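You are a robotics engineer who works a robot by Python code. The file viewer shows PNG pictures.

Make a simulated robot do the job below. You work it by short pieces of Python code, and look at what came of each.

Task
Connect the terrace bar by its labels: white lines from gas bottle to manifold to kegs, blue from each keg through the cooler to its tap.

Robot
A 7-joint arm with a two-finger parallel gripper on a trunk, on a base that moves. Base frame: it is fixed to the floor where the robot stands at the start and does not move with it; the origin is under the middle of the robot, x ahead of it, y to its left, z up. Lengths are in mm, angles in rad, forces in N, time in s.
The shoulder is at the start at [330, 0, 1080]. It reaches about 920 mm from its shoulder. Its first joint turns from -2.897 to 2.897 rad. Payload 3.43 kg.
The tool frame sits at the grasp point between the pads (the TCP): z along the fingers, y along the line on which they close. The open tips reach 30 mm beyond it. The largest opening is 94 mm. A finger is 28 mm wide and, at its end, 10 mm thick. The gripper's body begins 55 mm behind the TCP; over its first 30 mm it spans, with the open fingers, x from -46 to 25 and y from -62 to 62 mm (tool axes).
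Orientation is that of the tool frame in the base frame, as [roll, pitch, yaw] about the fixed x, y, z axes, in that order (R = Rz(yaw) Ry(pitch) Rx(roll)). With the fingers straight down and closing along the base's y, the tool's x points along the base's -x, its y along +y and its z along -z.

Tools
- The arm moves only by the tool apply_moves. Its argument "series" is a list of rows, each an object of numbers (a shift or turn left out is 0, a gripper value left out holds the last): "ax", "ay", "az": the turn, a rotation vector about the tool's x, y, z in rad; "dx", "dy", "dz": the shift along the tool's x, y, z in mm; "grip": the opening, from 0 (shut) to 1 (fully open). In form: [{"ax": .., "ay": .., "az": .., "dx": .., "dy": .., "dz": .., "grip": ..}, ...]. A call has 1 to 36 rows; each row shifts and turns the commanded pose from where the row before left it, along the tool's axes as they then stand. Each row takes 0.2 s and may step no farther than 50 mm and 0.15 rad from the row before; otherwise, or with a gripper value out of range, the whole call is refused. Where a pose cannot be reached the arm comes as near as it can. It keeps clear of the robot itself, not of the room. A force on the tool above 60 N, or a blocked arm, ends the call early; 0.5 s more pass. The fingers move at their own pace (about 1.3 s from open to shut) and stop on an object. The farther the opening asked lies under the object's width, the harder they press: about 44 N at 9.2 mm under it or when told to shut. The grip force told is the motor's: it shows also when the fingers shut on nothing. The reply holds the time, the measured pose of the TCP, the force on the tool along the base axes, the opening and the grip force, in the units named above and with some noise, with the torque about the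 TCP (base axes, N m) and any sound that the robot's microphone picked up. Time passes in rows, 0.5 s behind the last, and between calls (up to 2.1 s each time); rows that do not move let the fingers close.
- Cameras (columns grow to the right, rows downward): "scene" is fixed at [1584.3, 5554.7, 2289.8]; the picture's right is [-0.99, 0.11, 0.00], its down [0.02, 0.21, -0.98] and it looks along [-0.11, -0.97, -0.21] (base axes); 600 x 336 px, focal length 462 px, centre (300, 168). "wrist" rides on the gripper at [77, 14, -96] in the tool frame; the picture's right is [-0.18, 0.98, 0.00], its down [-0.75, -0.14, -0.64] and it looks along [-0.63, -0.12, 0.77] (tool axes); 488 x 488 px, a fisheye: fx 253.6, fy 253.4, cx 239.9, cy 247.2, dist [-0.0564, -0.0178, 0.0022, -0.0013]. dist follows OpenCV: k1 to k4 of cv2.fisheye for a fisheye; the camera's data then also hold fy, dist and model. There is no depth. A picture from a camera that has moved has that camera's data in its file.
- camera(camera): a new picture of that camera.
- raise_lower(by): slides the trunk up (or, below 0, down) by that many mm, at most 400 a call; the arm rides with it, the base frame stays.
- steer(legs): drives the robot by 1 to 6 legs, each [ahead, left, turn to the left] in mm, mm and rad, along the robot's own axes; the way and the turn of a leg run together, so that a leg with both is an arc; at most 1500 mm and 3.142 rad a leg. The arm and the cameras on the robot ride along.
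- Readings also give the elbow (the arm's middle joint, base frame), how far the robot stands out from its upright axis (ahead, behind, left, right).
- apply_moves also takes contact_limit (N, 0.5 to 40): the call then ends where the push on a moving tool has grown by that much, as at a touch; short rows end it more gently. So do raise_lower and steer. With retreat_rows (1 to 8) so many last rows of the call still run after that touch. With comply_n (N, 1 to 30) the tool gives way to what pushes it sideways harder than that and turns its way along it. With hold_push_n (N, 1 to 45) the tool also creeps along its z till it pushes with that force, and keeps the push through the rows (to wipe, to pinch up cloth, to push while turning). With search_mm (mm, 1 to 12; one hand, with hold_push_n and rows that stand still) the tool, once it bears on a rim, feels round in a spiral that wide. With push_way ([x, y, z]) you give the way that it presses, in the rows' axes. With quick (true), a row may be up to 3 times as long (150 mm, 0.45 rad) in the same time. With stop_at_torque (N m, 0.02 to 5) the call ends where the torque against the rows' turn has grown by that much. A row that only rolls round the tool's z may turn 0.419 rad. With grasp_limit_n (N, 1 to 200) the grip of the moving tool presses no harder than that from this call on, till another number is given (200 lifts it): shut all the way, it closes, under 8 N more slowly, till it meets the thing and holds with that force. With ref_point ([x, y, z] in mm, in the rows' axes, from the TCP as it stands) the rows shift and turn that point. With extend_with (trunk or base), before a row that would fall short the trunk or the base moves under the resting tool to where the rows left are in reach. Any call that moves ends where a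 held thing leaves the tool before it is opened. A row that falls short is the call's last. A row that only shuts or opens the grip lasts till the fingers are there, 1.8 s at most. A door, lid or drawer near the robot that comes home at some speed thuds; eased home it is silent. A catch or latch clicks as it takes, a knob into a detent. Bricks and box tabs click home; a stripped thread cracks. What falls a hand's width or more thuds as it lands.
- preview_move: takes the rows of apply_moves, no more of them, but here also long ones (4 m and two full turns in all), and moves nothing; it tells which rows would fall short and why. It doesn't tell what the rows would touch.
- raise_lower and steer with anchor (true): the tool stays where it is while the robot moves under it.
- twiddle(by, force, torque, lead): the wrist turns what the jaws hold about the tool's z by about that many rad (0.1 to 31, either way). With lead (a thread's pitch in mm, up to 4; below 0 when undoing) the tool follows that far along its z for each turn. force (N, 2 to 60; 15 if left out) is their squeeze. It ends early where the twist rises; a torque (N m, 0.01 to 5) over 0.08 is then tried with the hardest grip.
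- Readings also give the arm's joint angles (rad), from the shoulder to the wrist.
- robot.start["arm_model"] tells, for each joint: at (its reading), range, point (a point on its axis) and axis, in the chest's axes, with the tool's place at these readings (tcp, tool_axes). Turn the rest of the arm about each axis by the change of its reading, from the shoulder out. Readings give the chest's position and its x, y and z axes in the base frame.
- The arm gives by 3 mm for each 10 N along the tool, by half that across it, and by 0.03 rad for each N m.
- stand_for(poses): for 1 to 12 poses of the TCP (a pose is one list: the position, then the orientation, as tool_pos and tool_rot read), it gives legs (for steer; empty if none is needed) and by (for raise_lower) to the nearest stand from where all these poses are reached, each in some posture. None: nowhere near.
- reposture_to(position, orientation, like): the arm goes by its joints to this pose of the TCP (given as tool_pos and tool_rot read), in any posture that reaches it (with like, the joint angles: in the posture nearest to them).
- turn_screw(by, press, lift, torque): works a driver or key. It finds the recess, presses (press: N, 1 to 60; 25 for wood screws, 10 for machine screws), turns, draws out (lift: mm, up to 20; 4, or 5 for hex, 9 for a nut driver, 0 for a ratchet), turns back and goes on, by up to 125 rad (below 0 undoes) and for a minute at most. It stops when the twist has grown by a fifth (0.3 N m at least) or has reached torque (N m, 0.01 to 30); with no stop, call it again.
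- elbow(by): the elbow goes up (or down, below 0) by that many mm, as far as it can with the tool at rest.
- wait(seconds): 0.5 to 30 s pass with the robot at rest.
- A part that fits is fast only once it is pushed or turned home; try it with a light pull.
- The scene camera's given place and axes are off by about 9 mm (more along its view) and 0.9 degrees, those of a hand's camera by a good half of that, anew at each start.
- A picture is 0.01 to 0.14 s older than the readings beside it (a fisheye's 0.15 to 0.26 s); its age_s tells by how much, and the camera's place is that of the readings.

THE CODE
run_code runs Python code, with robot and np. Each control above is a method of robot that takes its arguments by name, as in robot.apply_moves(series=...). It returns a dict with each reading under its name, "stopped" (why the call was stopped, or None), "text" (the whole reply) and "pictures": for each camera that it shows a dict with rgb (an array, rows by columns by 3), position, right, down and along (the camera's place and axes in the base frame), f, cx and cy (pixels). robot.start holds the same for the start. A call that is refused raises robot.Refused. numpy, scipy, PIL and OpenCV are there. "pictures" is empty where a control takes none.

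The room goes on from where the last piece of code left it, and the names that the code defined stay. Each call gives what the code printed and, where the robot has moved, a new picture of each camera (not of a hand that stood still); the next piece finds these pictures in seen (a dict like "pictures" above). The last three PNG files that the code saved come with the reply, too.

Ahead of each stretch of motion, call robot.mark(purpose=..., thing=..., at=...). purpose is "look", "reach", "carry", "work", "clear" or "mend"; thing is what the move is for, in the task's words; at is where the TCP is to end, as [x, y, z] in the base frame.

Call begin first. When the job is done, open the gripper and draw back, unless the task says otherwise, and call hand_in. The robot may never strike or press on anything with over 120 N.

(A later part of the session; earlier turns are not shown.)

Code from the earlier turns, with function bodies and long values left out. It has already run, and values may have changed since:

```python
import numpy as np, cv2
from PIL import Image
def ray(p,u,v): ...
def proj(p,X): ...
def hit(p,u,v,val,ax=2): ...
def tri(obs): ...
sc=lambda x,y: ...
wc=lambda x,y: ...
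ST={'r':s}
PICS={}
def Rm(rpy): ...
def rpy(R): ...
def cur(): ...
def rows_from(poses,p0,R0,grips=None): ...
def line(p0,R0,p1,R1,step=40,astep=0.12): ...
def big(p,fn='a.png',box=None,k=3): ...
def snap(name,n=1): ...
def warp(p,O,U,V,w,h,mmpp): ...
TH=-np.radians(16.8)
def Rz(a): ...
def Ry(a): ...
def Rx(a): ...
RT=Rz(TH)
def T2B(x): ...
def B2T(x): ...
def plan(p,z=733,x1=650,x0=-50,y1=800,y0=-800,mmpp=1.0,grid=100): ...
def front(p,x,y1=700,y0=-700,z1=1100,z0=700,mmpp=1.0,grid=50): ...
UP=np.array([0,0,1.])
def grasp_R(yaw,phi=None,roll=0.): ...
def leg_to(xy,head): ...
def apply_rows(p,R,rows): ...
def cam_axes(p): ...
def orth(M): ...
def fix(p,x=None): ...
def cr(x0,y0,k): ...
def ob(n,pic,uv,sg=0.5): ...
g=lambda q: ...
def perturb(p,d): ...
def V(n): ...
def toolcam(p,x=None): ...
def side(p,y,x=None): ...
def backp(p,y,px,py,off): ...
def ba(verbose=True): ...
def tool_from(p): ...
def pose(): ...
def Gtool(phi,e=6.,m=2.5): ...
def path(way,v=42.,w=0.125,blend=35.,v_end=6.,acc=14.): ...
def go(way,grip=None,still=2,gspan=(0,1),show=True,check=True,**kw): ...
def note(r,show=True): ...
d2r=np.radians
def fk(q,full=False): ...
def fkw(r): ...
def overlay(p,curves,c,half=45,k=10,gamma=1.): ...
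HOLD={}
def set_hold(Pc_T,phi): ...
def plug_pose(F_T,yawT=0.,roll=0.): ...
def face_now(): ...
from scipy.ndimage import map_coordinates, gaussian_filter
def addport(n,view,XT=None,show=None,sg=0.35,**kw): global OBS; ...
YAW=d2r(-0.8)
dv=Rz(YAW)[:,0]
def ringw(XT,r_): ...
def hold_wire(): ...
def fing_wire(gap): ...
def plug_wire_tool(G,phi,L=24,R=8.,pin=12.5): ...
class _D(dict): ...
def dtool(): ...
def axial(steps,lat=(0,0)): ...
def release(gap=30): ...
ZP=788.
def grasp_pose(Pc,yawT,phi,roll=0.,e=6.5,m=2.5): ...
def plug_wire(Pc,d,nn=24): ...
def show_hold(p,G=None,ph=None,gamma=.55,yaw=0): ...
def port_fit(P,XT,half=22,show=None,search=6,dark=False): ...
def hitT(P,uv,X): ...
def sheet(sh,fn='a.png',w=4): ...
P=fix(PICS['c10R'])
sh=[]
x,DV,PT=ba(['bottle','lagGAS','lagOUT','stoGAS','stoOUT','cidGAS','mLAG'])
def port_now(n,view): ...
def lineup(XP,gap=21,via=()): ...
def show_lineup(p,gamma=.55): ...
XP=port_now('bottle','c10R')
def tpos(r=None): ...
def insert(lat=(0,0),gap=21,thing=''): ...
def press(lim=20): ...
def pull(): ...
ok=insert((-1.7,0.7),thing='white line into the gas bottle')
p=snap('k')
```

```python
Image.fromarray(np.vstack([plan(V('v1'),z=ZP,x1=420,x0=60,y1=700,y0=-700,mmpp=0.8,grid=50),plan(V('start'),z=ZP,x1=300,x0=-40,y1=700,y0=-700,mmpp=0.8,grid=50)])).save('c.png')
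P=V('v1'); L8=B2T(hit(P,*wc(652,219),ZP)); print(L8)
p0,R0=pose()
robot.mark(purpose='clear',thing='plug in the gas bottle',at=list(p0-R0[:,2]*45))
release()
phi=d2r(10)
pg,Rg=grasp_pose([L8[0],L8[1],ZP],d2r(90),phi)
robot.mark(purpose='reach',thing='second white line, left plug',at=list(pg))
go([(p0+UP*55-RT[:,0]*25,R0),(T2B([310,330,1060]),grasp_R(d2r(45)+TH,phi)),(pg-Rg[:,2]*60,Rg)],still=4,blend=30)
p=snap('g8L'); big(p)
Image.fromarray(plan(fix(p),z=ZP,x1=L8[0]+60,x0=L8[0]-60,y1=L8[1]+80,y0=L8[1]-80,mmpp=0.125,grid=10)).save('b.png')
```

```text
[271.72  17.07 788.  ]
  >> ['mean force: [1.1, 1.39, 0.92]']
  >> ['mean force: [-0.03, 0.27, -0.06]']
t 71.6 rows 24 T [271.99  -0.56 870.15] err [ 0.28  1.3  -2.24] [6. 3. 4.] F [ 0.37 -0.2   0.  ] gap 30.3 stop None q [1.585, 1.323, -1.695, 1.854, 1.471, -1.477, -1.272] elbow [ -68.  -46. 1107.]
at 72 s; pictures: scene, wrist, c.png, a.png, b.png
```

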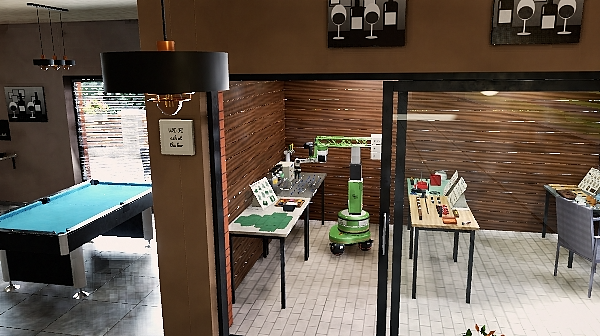

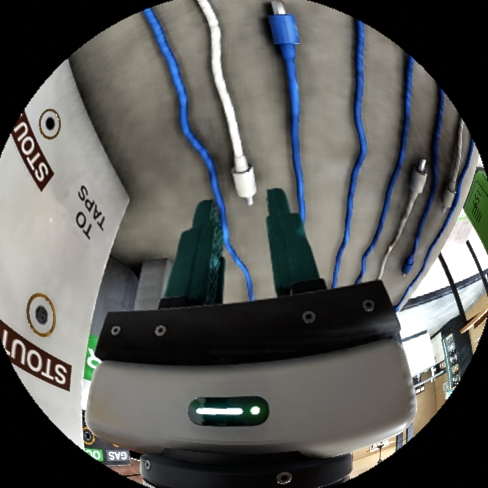

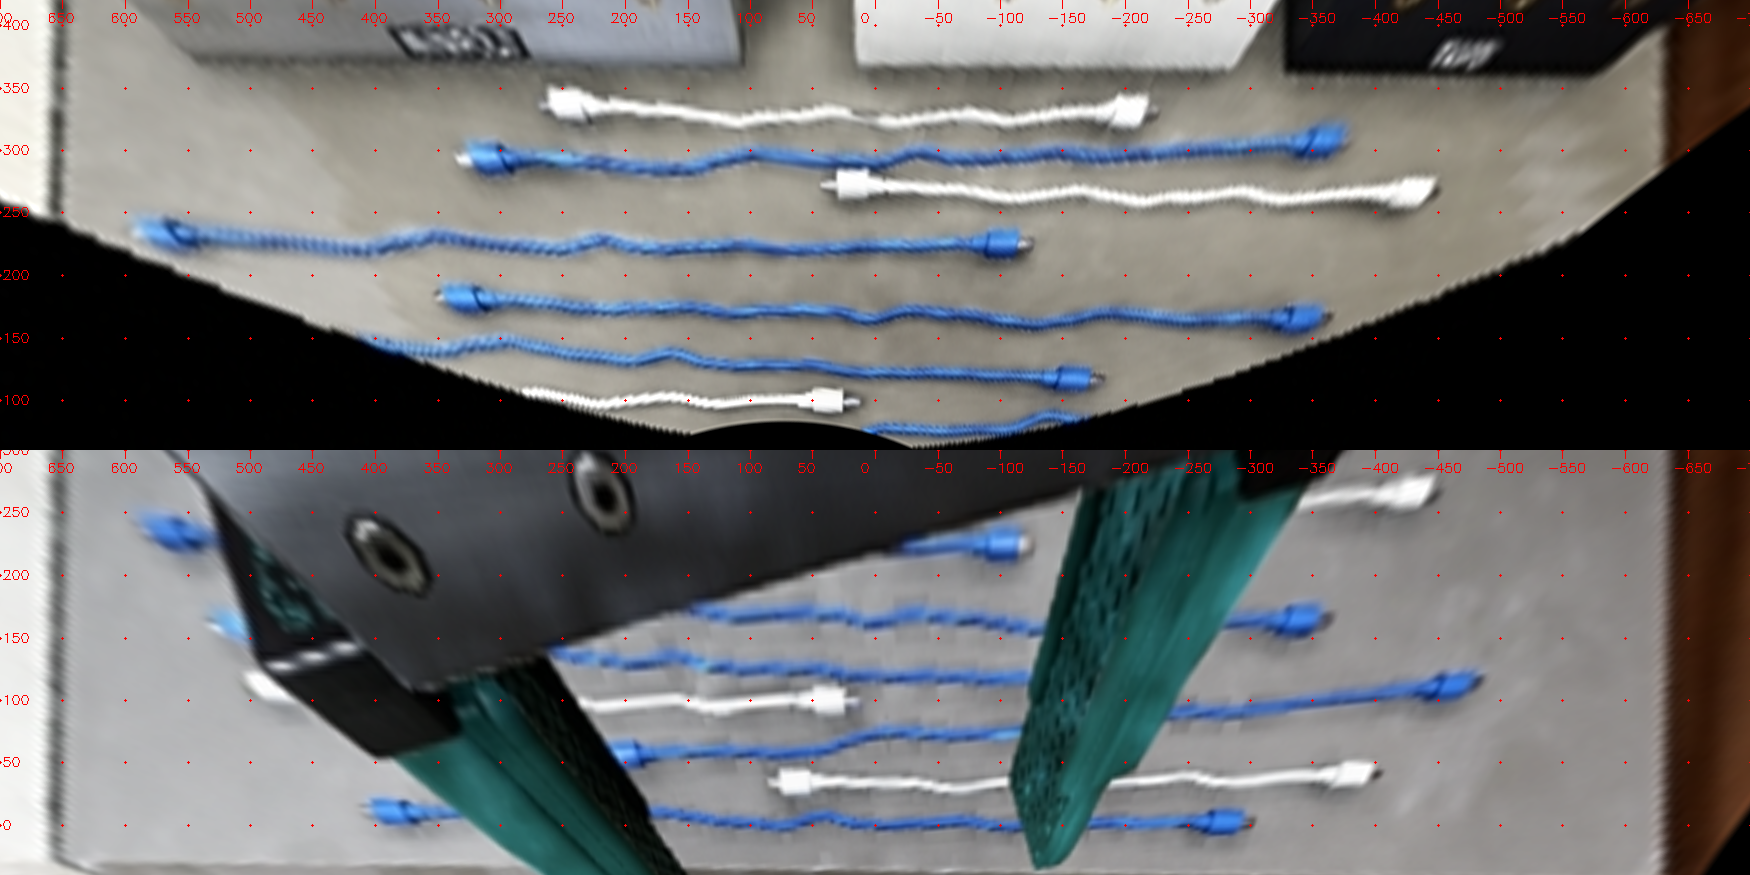

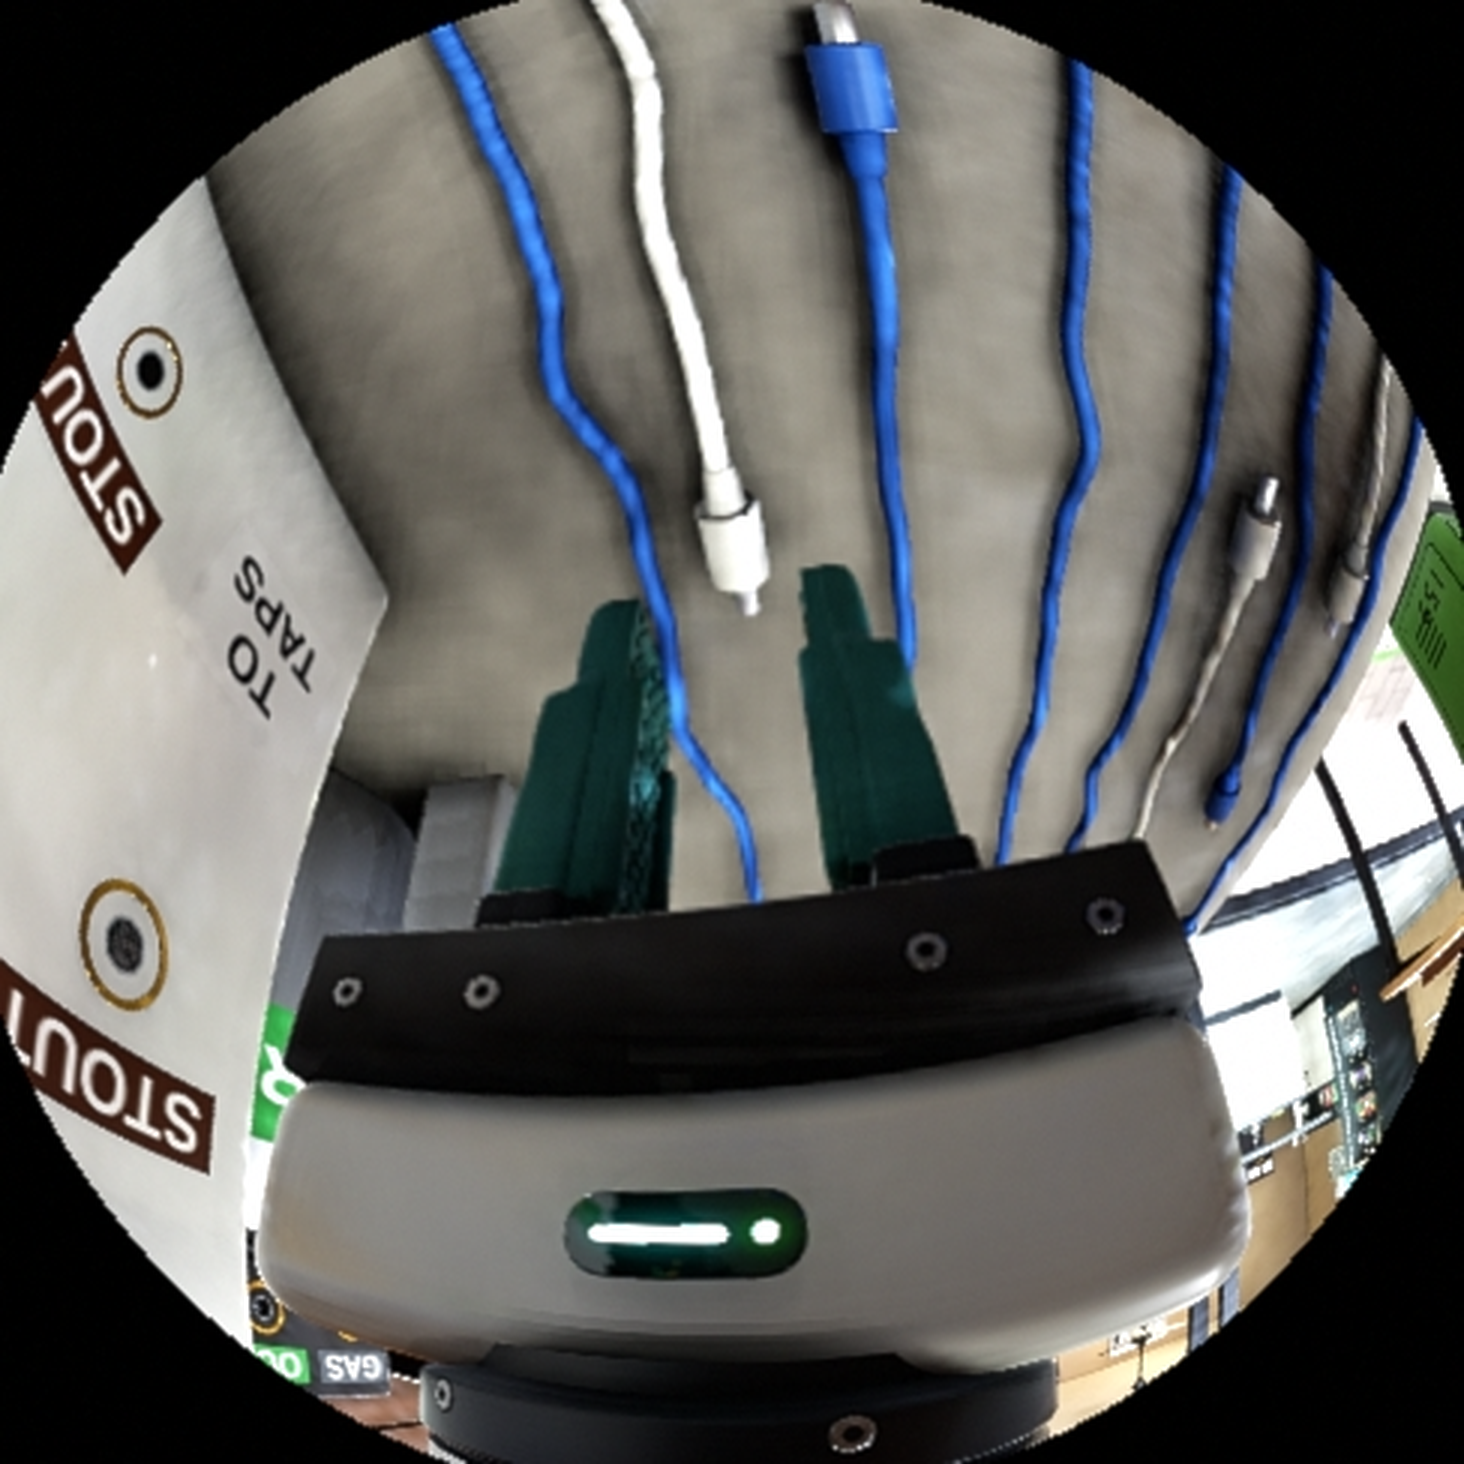

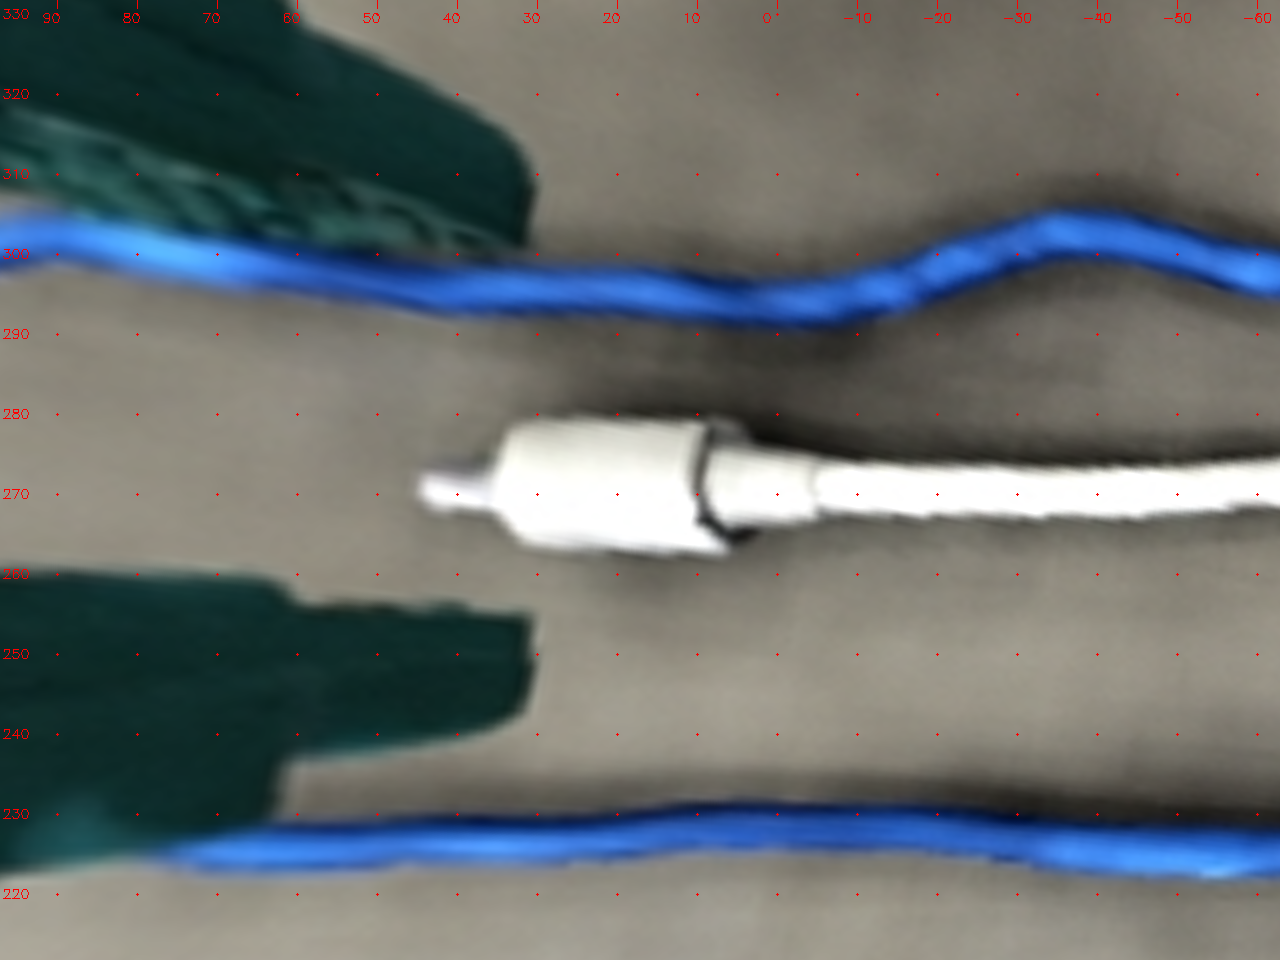

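```python
def pick(Pc,yawd,phid=10,rolld=0,gap=27,m=3.0,side=0.,close=True,thing='',name='h'):
    ph=d2r(phid); yaw=d2r(yawd); n_=Rz(yaw)[:,1]
    pg,Rg=grasp_pose(np.array([Pc[0],Pc[1],ZP])+side*n_,yaw,ph,roll=d2r(rolld),e=7.3-abs(rolld)*0.35,m=m)
    robot.mark(purpose='reach',thing=thing,at=list(pg))
    p0,R0=pose()
    way=[(p0,R0)]+([(pg+UP*24,Rg)] if p0[2]-pg[2]>35 else [])+[(pg+UP*6,Rg)]
    ps=path(way,v=12,acc=4,v_end=3,w=0.06,blend=8)+[(pg+UP*(6-1.7*i),Rg) for i in range(1,7)]
    r=note(robot.apply_moves(series=rows_from(ps,p0,R0,[gap/94]*len(ps)),contact_limit=3),False)
    pc,Rc=pose(); dz=(pc-pg)[2]; print('touch',bool(r['stopped']),'off plan',RT.T@(pc-pg),'F',RT.T@np.array(r['ft_force']))
    HOLD.update(G=Gtool(ph,7.3-abs(rolld)*0.35-0.3,m),phi=ph)
    p=snap(name+'_open'); ims=[show_hold(p)]
    if close and dz<3.2:
        r=note(robot.apply_moves(series=[{'grip':0.},{'dx':0.},{'dx':0.}])); p=snap(name); ims.append(show_hold(p))
    Image.fromarray(np.hstack(ims)).save('a.png')
_note=note
def note(r,show=True):
    ST['r']=r
    ex=[l[:17] if l.startswith('stopped in row') and 'changed by as much' in l else l for l in r['text'].split('\n') if l.split(':')[0] not in('clock','tool_pos','tool_rot','ft_force','torque','finger_gap','gripper_force','joint angles','elbow','trunk travel left (down, up)','robot x, y, heading','stands out','chest position','chest axes',"joints allow a turn about the tool's z of",'mean force')]
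    if show: print('t',r['clock'],'T',B2T(r['tool_pos']),'F',RT.T@np.array(r['ft_force']),'gap',r['finger_gap'],r['gripper_force'],ex)
    elif ex: print('  >>',ex)
    return r
addport('cbSTO','g8L',hitT(fix(PICS['g8L']),wc(149,371),374)); addport('ctSTO','g8L',hitT(fix(PICS['g8L']),wc(124,944),374))
pick([271,18.5],90,side=2.3,gap=25,thing='second white line, left plug',name='h8L')
```

```text
cbSTO g8L [374.   -93.58 827.63] r 10.55 score 0.735
ctSTO g8L [374.   -28.8  917.91] r 10.3 score 0.508
  >> ['stopped in row 12']
touch True off plan [-0.12 -1.43  0.71] F [0.01 0.32 1.6 ]
t 76.9 T [268.3    6.42 810.8 ] F [-1.15 -0.35  1.2 ] gap 14.2 44.5 []
at 77 s; pictures: scene, wrist, a.png
```

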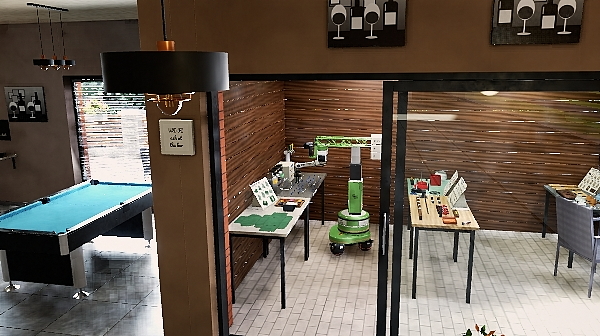

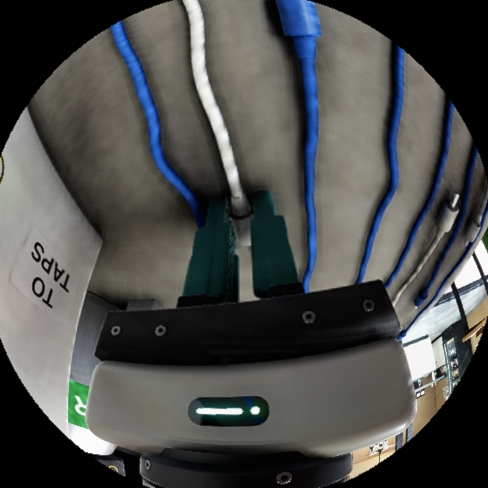

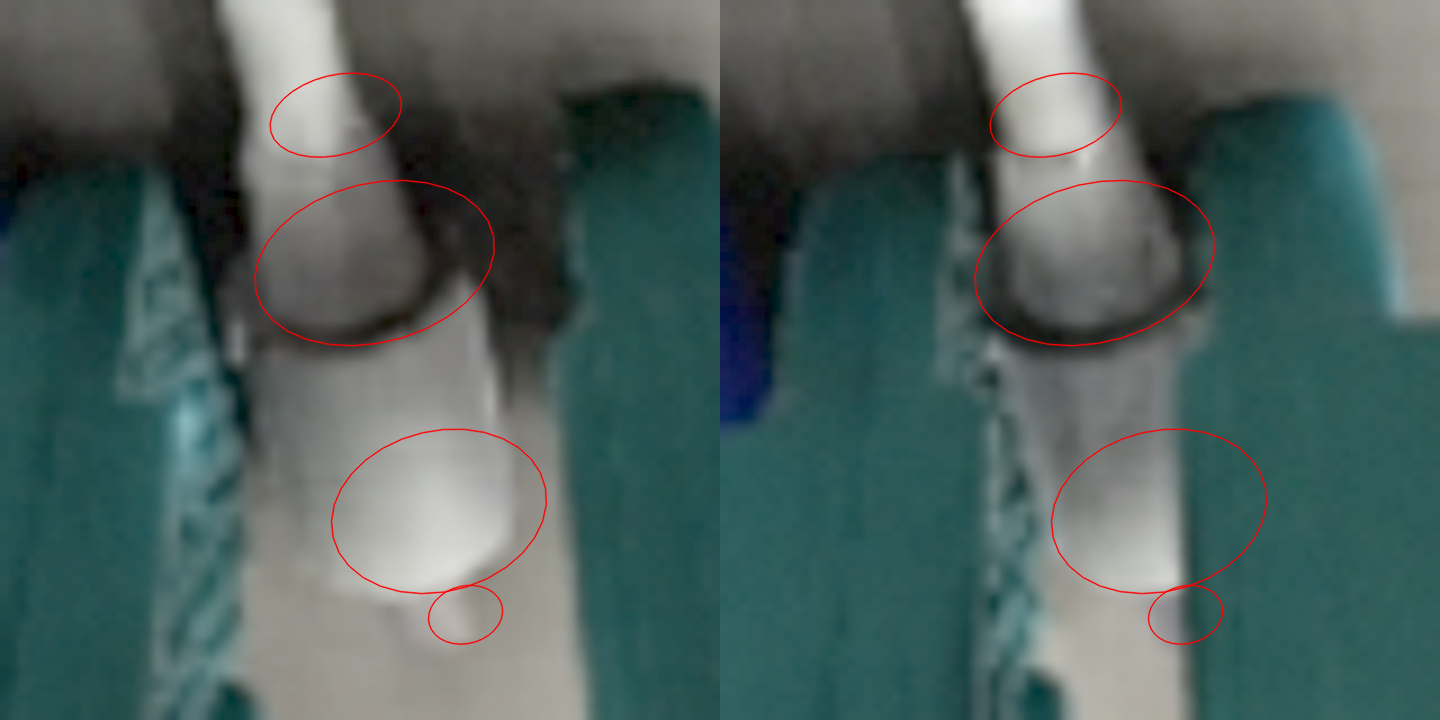

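```python
HOLD.update(G=Gtool(d2r(10),7,4.0))
robot.mark(purpose='carry',thing='white line to manifold LAGER',at=list(plug_pose([379,394,824],YAW)[0]))
go([plug_pose([285,70,835],d2r(85)),plug_pose([335,240,835],d2r(55)),plug_pose([352,343,828],YAW)],still=4)
p=snap('c8L'); big(p,'b.png')
sh=[]; addport('mLAG','c8L',show=sh); addport('mSTO','c8L',show=sh); addport('mCID','c8L',show=sh)
Image.fromarray(np.hstack([show_hold(p),np.vstack([cv2.resize(s_,(240,240)) for s_ in sh])])).save('a.png')
x,DV,PT=ba(['mLAG'])
```

```text
t 81.0 rows 20 T [330.86 342.04 852.52] err [ 0.87 -1.27 -0.28] [-2.  1. -4.] F [ 0.36 -0.52  1.  ] gap 14.2 stop None q [1.021, 0.937, -1.709, 2.199, 0.81, -1.765, 1.145] elbow [ 83.  86. 980.]
mLAG c8L [379.19 393.45 823.43] r 10.45 score 0.91
mSTO c8L [377.23 278.77 823.98] r 10.4 score 0.973
mCID c8L [375.33 164.64 824.25] r 10.4 score 0.708
cost 55.4 x [-0.0091, -0.0104, 0.0066, -0.2746, -1.5357, -5.2146] zp [788.21  13.37  29.39] fing [ 0.8  0.5  0.1 -1.   0.7 -0.6  1.   0.2 -0.9  0.5 -1.  -1.2]
c10L [-0.9  0.6  0.9] [-0.9  1.1 -0.7]
c10R [0.  0.4 0.8] [-0.1  0.1 -0.1]
c8L [ 0.1 -0.   0.1] [0.4 0.9 0. ]
g10L [ 0.6  0.  -0.8] [ 0.4 -1.  -0.2]
g10Lb [-0.2 -0.1 -0.2] [ 0.5 -1.7  0.3]
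g10R [ 1.  -1.  -0.4] [ 0.5  1.2 -0. ]
g8L [0. 0. 0.] [-0.  0. -0.]
i10L [-0.4  0.2 -0.9] [-1.5  0.   0.6]
start [ 0.5 -0.3  0.3] [0.8 1.  0.5]
v1 [10.2 19.8  3.6] [-3.7  1.2  1.8]
v2b [-0.7 -0.2 -1.3] [ 0.9 -1.6 -0.6]
v3 [ 1.4 -0.1  0.3] [-0.8 -0.1  0. ]
mLAG [379.06 394.35 823.74] [('v1', [-0.6, -0.0]), ('v2b', [0.0, -0.0]), ('v3', [0.2, 0.6]), ('c10L', [0.1, 0.1]), ('i10L', [-0.1, 0.0]), ('c10R', [-0.9, -1.4]), ('c8L', [-0.0, 0.0])]
at 82 s; pictures: scene, wrist, b.png, a.png
```

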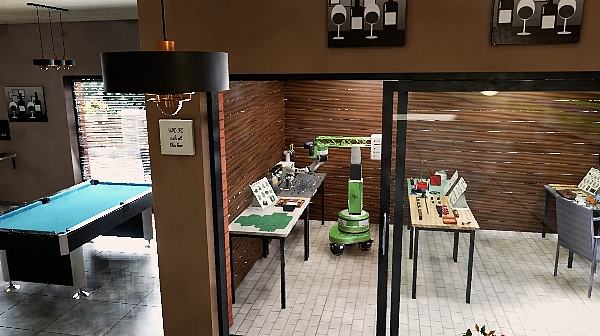

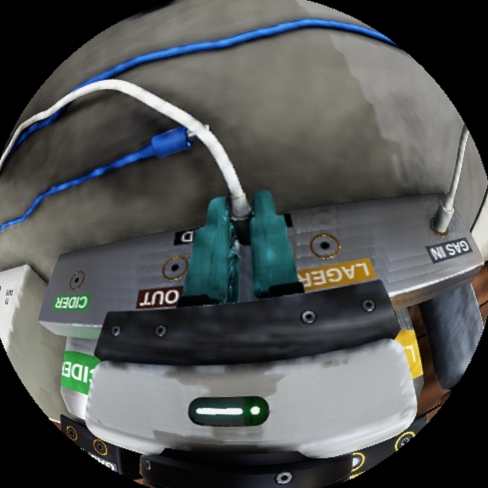

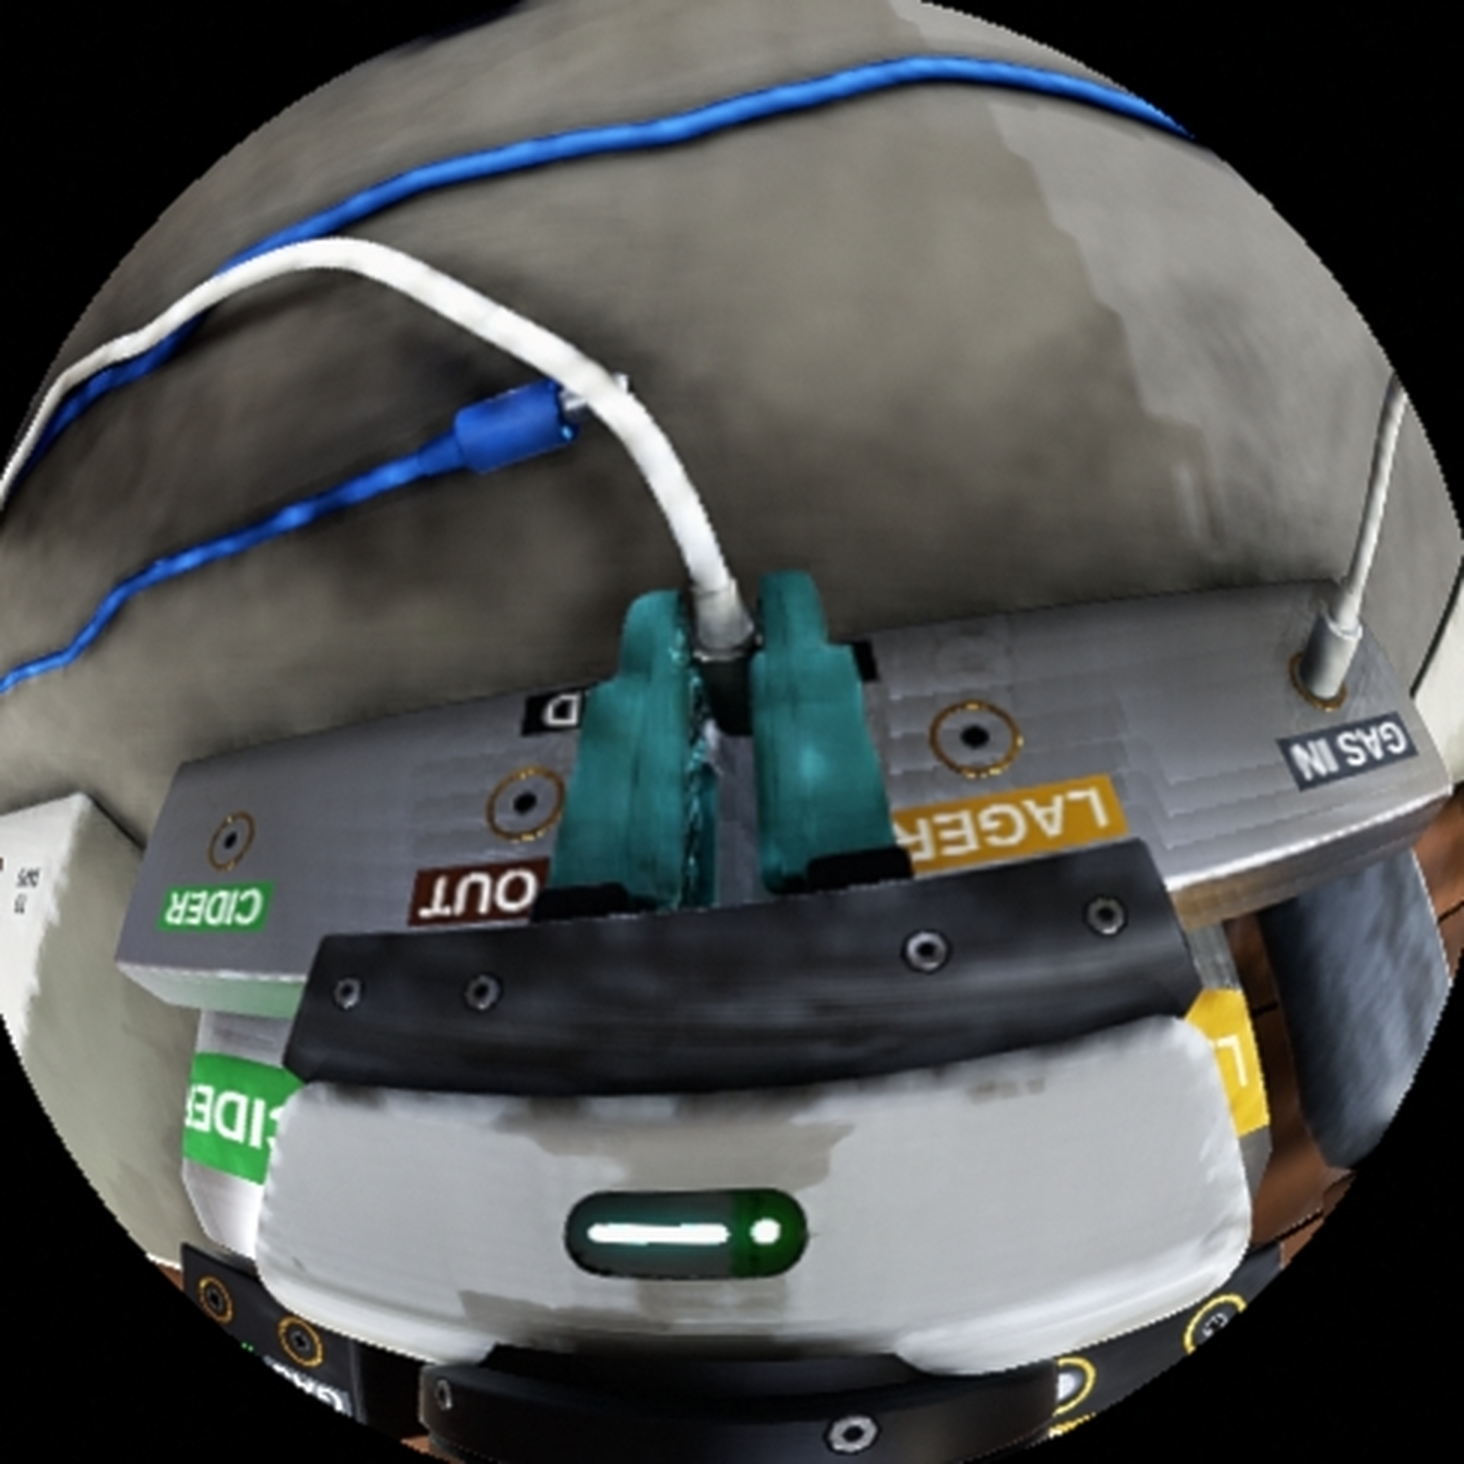

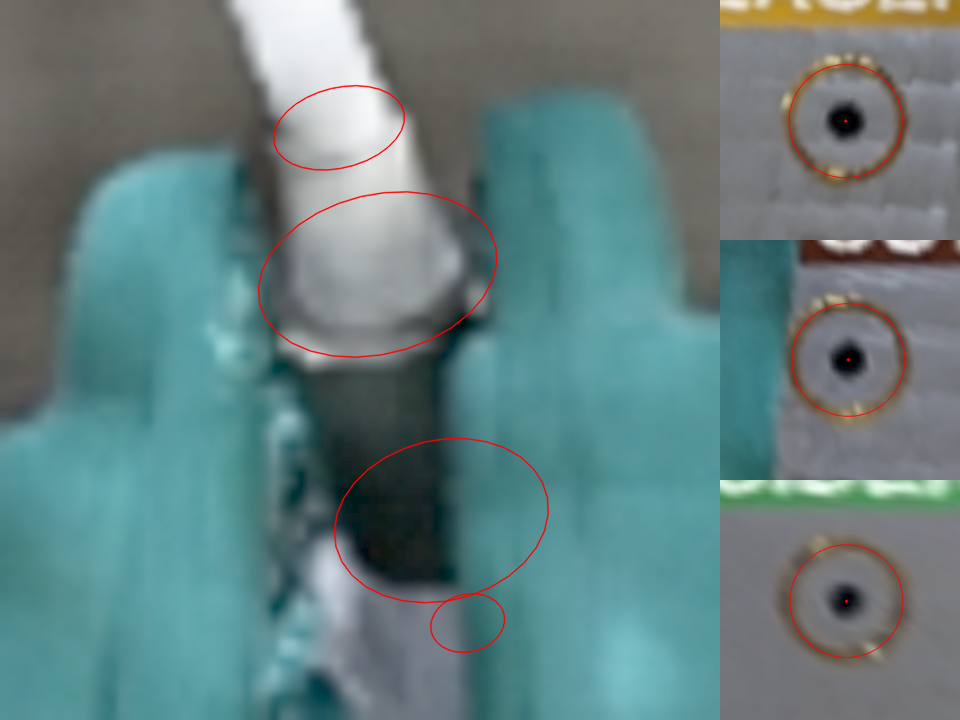

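```python
def gap_fit(p,dark=False):
    "offset (left, up) of the ring seen through the finger gap from where it should be"
    tc=toolcam(p); d=dtool();u=np.array([-np.sin(HOLD['phi']),0,-np.cos(HOLD['phi'])]);c=HOLD['port_tool'];Y=np.array([0,1.,0])
    im=p['rgb'].astype(float); br=gaussian_filter(np.clip(np.minimum(im[...,0]-im[...,2],2*(im[...,1]-im[...,2])),0,None),.5); gr=gaussian_filter(im.mean(2),.5)
    t=np.linspace(0,2*np.pi,90,endpoint=False)
    def smp(I,a,b,r_):
        uv=proj(tc,c+a*Y+b*u+r_*(np.cos(t)[:,None]*u+np.sin(t)[:,None]*Y)); return map_coordinates(I,[uv[:,1],uv[:,0]],order=1),uv
    def sc(a,b):
        v,uv=smp(br,a,b,10.9); return np.sum(v-0.5*(smp(br,a,b,8)[0]+smp(br,a,b,13.8)[0]))
    gs=np.arange(-4.5,4.6,.25); best=max((sc(a,b),a,b) for a in gs for b in gs); return np.array(best[1:])
def show_lineup(p,off=None,gamma=.55):
    d=dtool();u=np.array([-np.sin(HOLD['phi']),0,-np.cos(HOLD['phi'])]);t=np.linspace(0,2*np.pi,40);c=HOLD['port_tool']
    rg=lambda r_,o=(0,0):c+o[0]*np.array([0,1,0])+o[1]*u+r_*(np.cos(t)[:,None]*u+np.sin(t)[:,None]*np.array([0,1,0]))
    ims=[overlay(toolcam(p),[rg(10.9,o),rg(3.4,o)],(244,247),half=25,k=12,gamma=gamma) for o in ([(0,0)]+([off] if off is not None else []))]
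    return np.hstack(ims)
ZB=1.5
def lineup(XP,gap=21,via=()):
    tgt=plug_pose(XP-dv*gap+UP*ZB,YAW); go(list(via)+[tgt],still=4,v=25)
    p=snap('i'); HOLD['port_tool']=tgt[1].T@(T2B(XP)-tgt[0]); HOLD['XP']=XP
    off=gap_fit(p); print('offset left,up',off); Image.fromarray(show_lineup(p,off)).save('a.png'); return off
XP=port_now('mLAG','c8L'); print(XP)
off=lineup(XP)
```

```text
[378.9  393.36 823.72]
t 83.3 rows 8 T [336.93 393.31 849.94] err [ 1.04 -0.65 -0.08] [-2.  2. -4.] F [ 0.39 -0.61 -1.1 ] gap 14.2 stop None q [0.873, 0.913, -1.672, 2.15, 0.787, -1.787, 1.223] elbow [112. 121. 972.]
offset left,up [ 2.   -0.75]
at 83 s; pictures: scene, wrist, a.png
```

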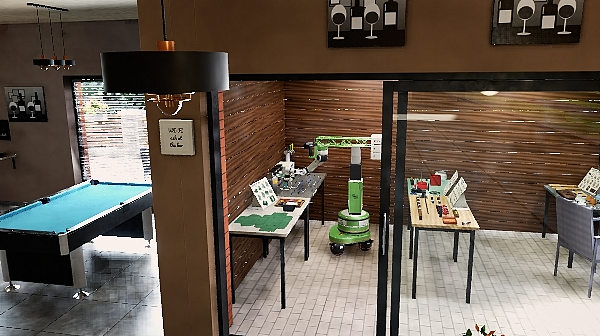

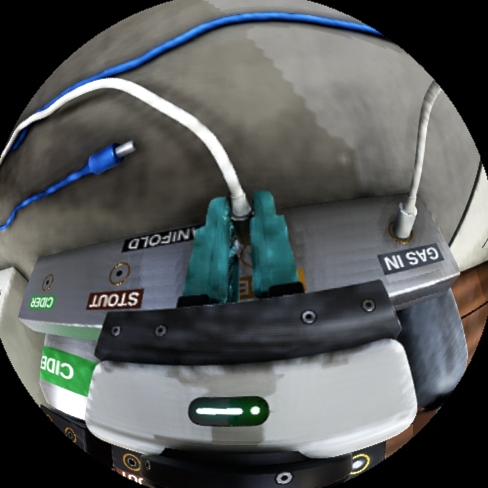

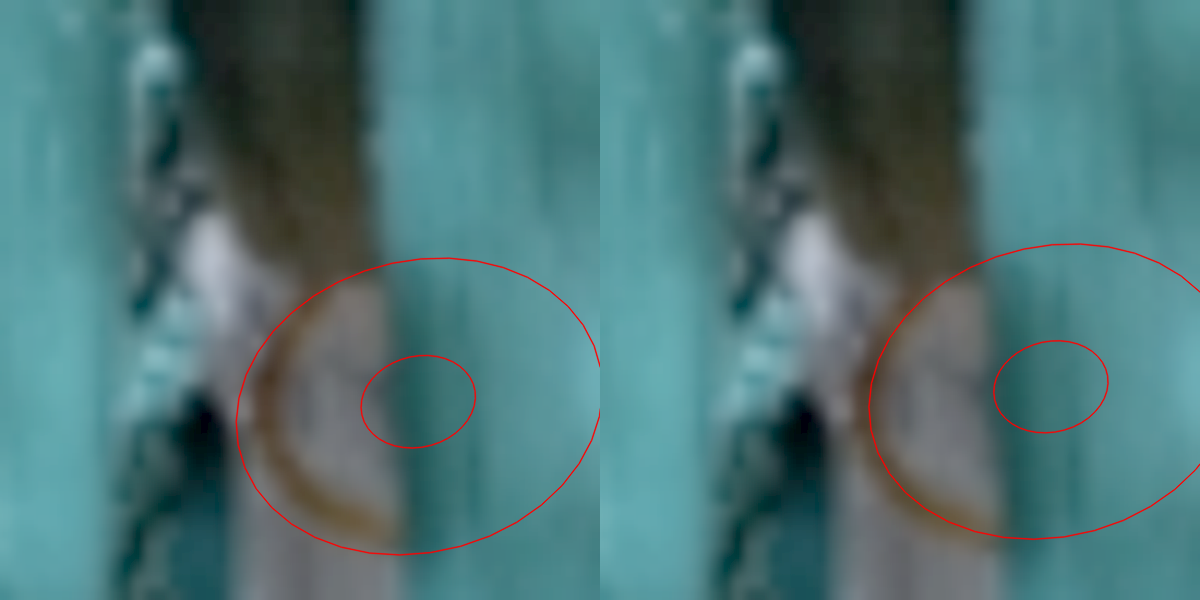

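```python
ok=insert((1.8,-0.7),thing='white line into manifold LAGER'); print(ok)
p=snap('k'); Image.fromarray(show_hold(p)).save('a.png')
```

```text
t 85.4 T [351.02 395.33 848.9 ] F [ 1.02 -3.03  0.7 ] gap 14.2 44.0 ['stopped in row 7:']
advance 14.0
t 87.8 T [356.3  395.15 850.  ] F [-4.47 -2.5   1.1 ] gap 14.2 43.5 ['heard: snap', 'stopped in row 9:']
advance [19.3  1.2  2.1]
t 89.2 T [355.7  395.38 849.5 ] F [-1.46 -3.47  0.7 ] gap 14.2 44.1 ['stopped in row 5:']
pull moved -0.6
True
at 89 s; pictures: scene, wrist, a.png
```

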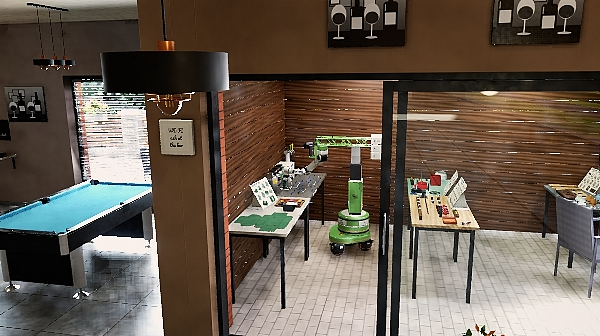

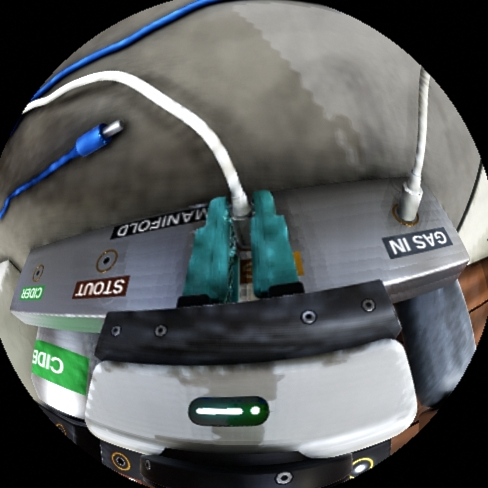

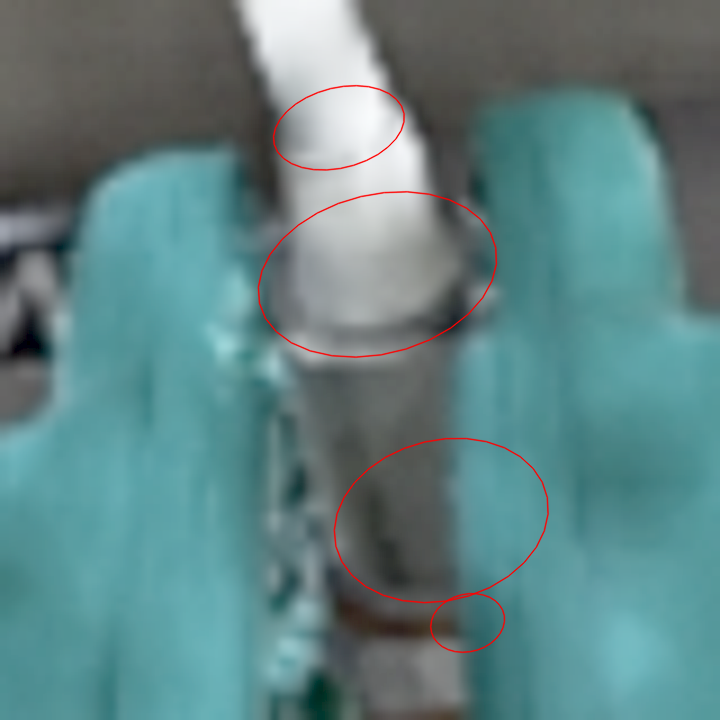

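```python
def pull():
    f=(RT.T@np.array(ST['r']['ft_force']))[0]; lim=float(np.clip(6-f,6,11))
    b=tpos(); r=note(robot.apply_moves(series=axial([-1.2]*8),contact_limit=lim)); back=(tpos()-b)@dv; print('pull',round(lim,1),'moved',round(back,1))
    return bool(r['stopped']) and back>-2.5
def leave_to(Pc,yawd,phid=10,h=80,via=(),thing='',frm='',name='g',up=60,back=15,gap=30):
    p0,R0=pose(); w0=(p0+UP*up-R0[:,2]*0-RT[:,0]*back,R0)
    robot.mark(purpose='clear',thing=frm,at=list(w0[0])); release(gap)
    pg,Rg=grasp_pose([Pc[0],Pc[1],ZP],d2r(yawd),d2r(phid))
    robot.mark(purpose='reach',thing=thing,at=list(pg))
    go([w0]+list(via)+[(pg-Rg[:,2]*h,Rg)],still=4,blend=25)
    look(Pc,name)
def look(Pc,name):
    p=snap(name); big(p)
    Image.fromarray(plan(fix(p),z=ZP,x1=Pc[0]+80,x0=Pc[0]-80,y1=Pc[1]+110,y0=Pc[1]-110,mmpp=1/6,grid=10)).save('b.png')
leave_to([250,30],-85,thing='second white line, other plug',frm='plug in manifold LAGER',name='g8R')
```

```text
t 94.3 rows 20 T [247.91  52.71 893.07] err [-0.14  0.4   0.98] [ 2.  7. -1.] F [-0.02 -0.63  0.3 ] gap 30.3 stop None q [1.6, 1.244, -1.744, 2.22, 1.066, -1.733, 2.124] elbow [ -76.  -35. 1079.]
at 94 s; pictures: scene, wrist, a.png, b.png
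```

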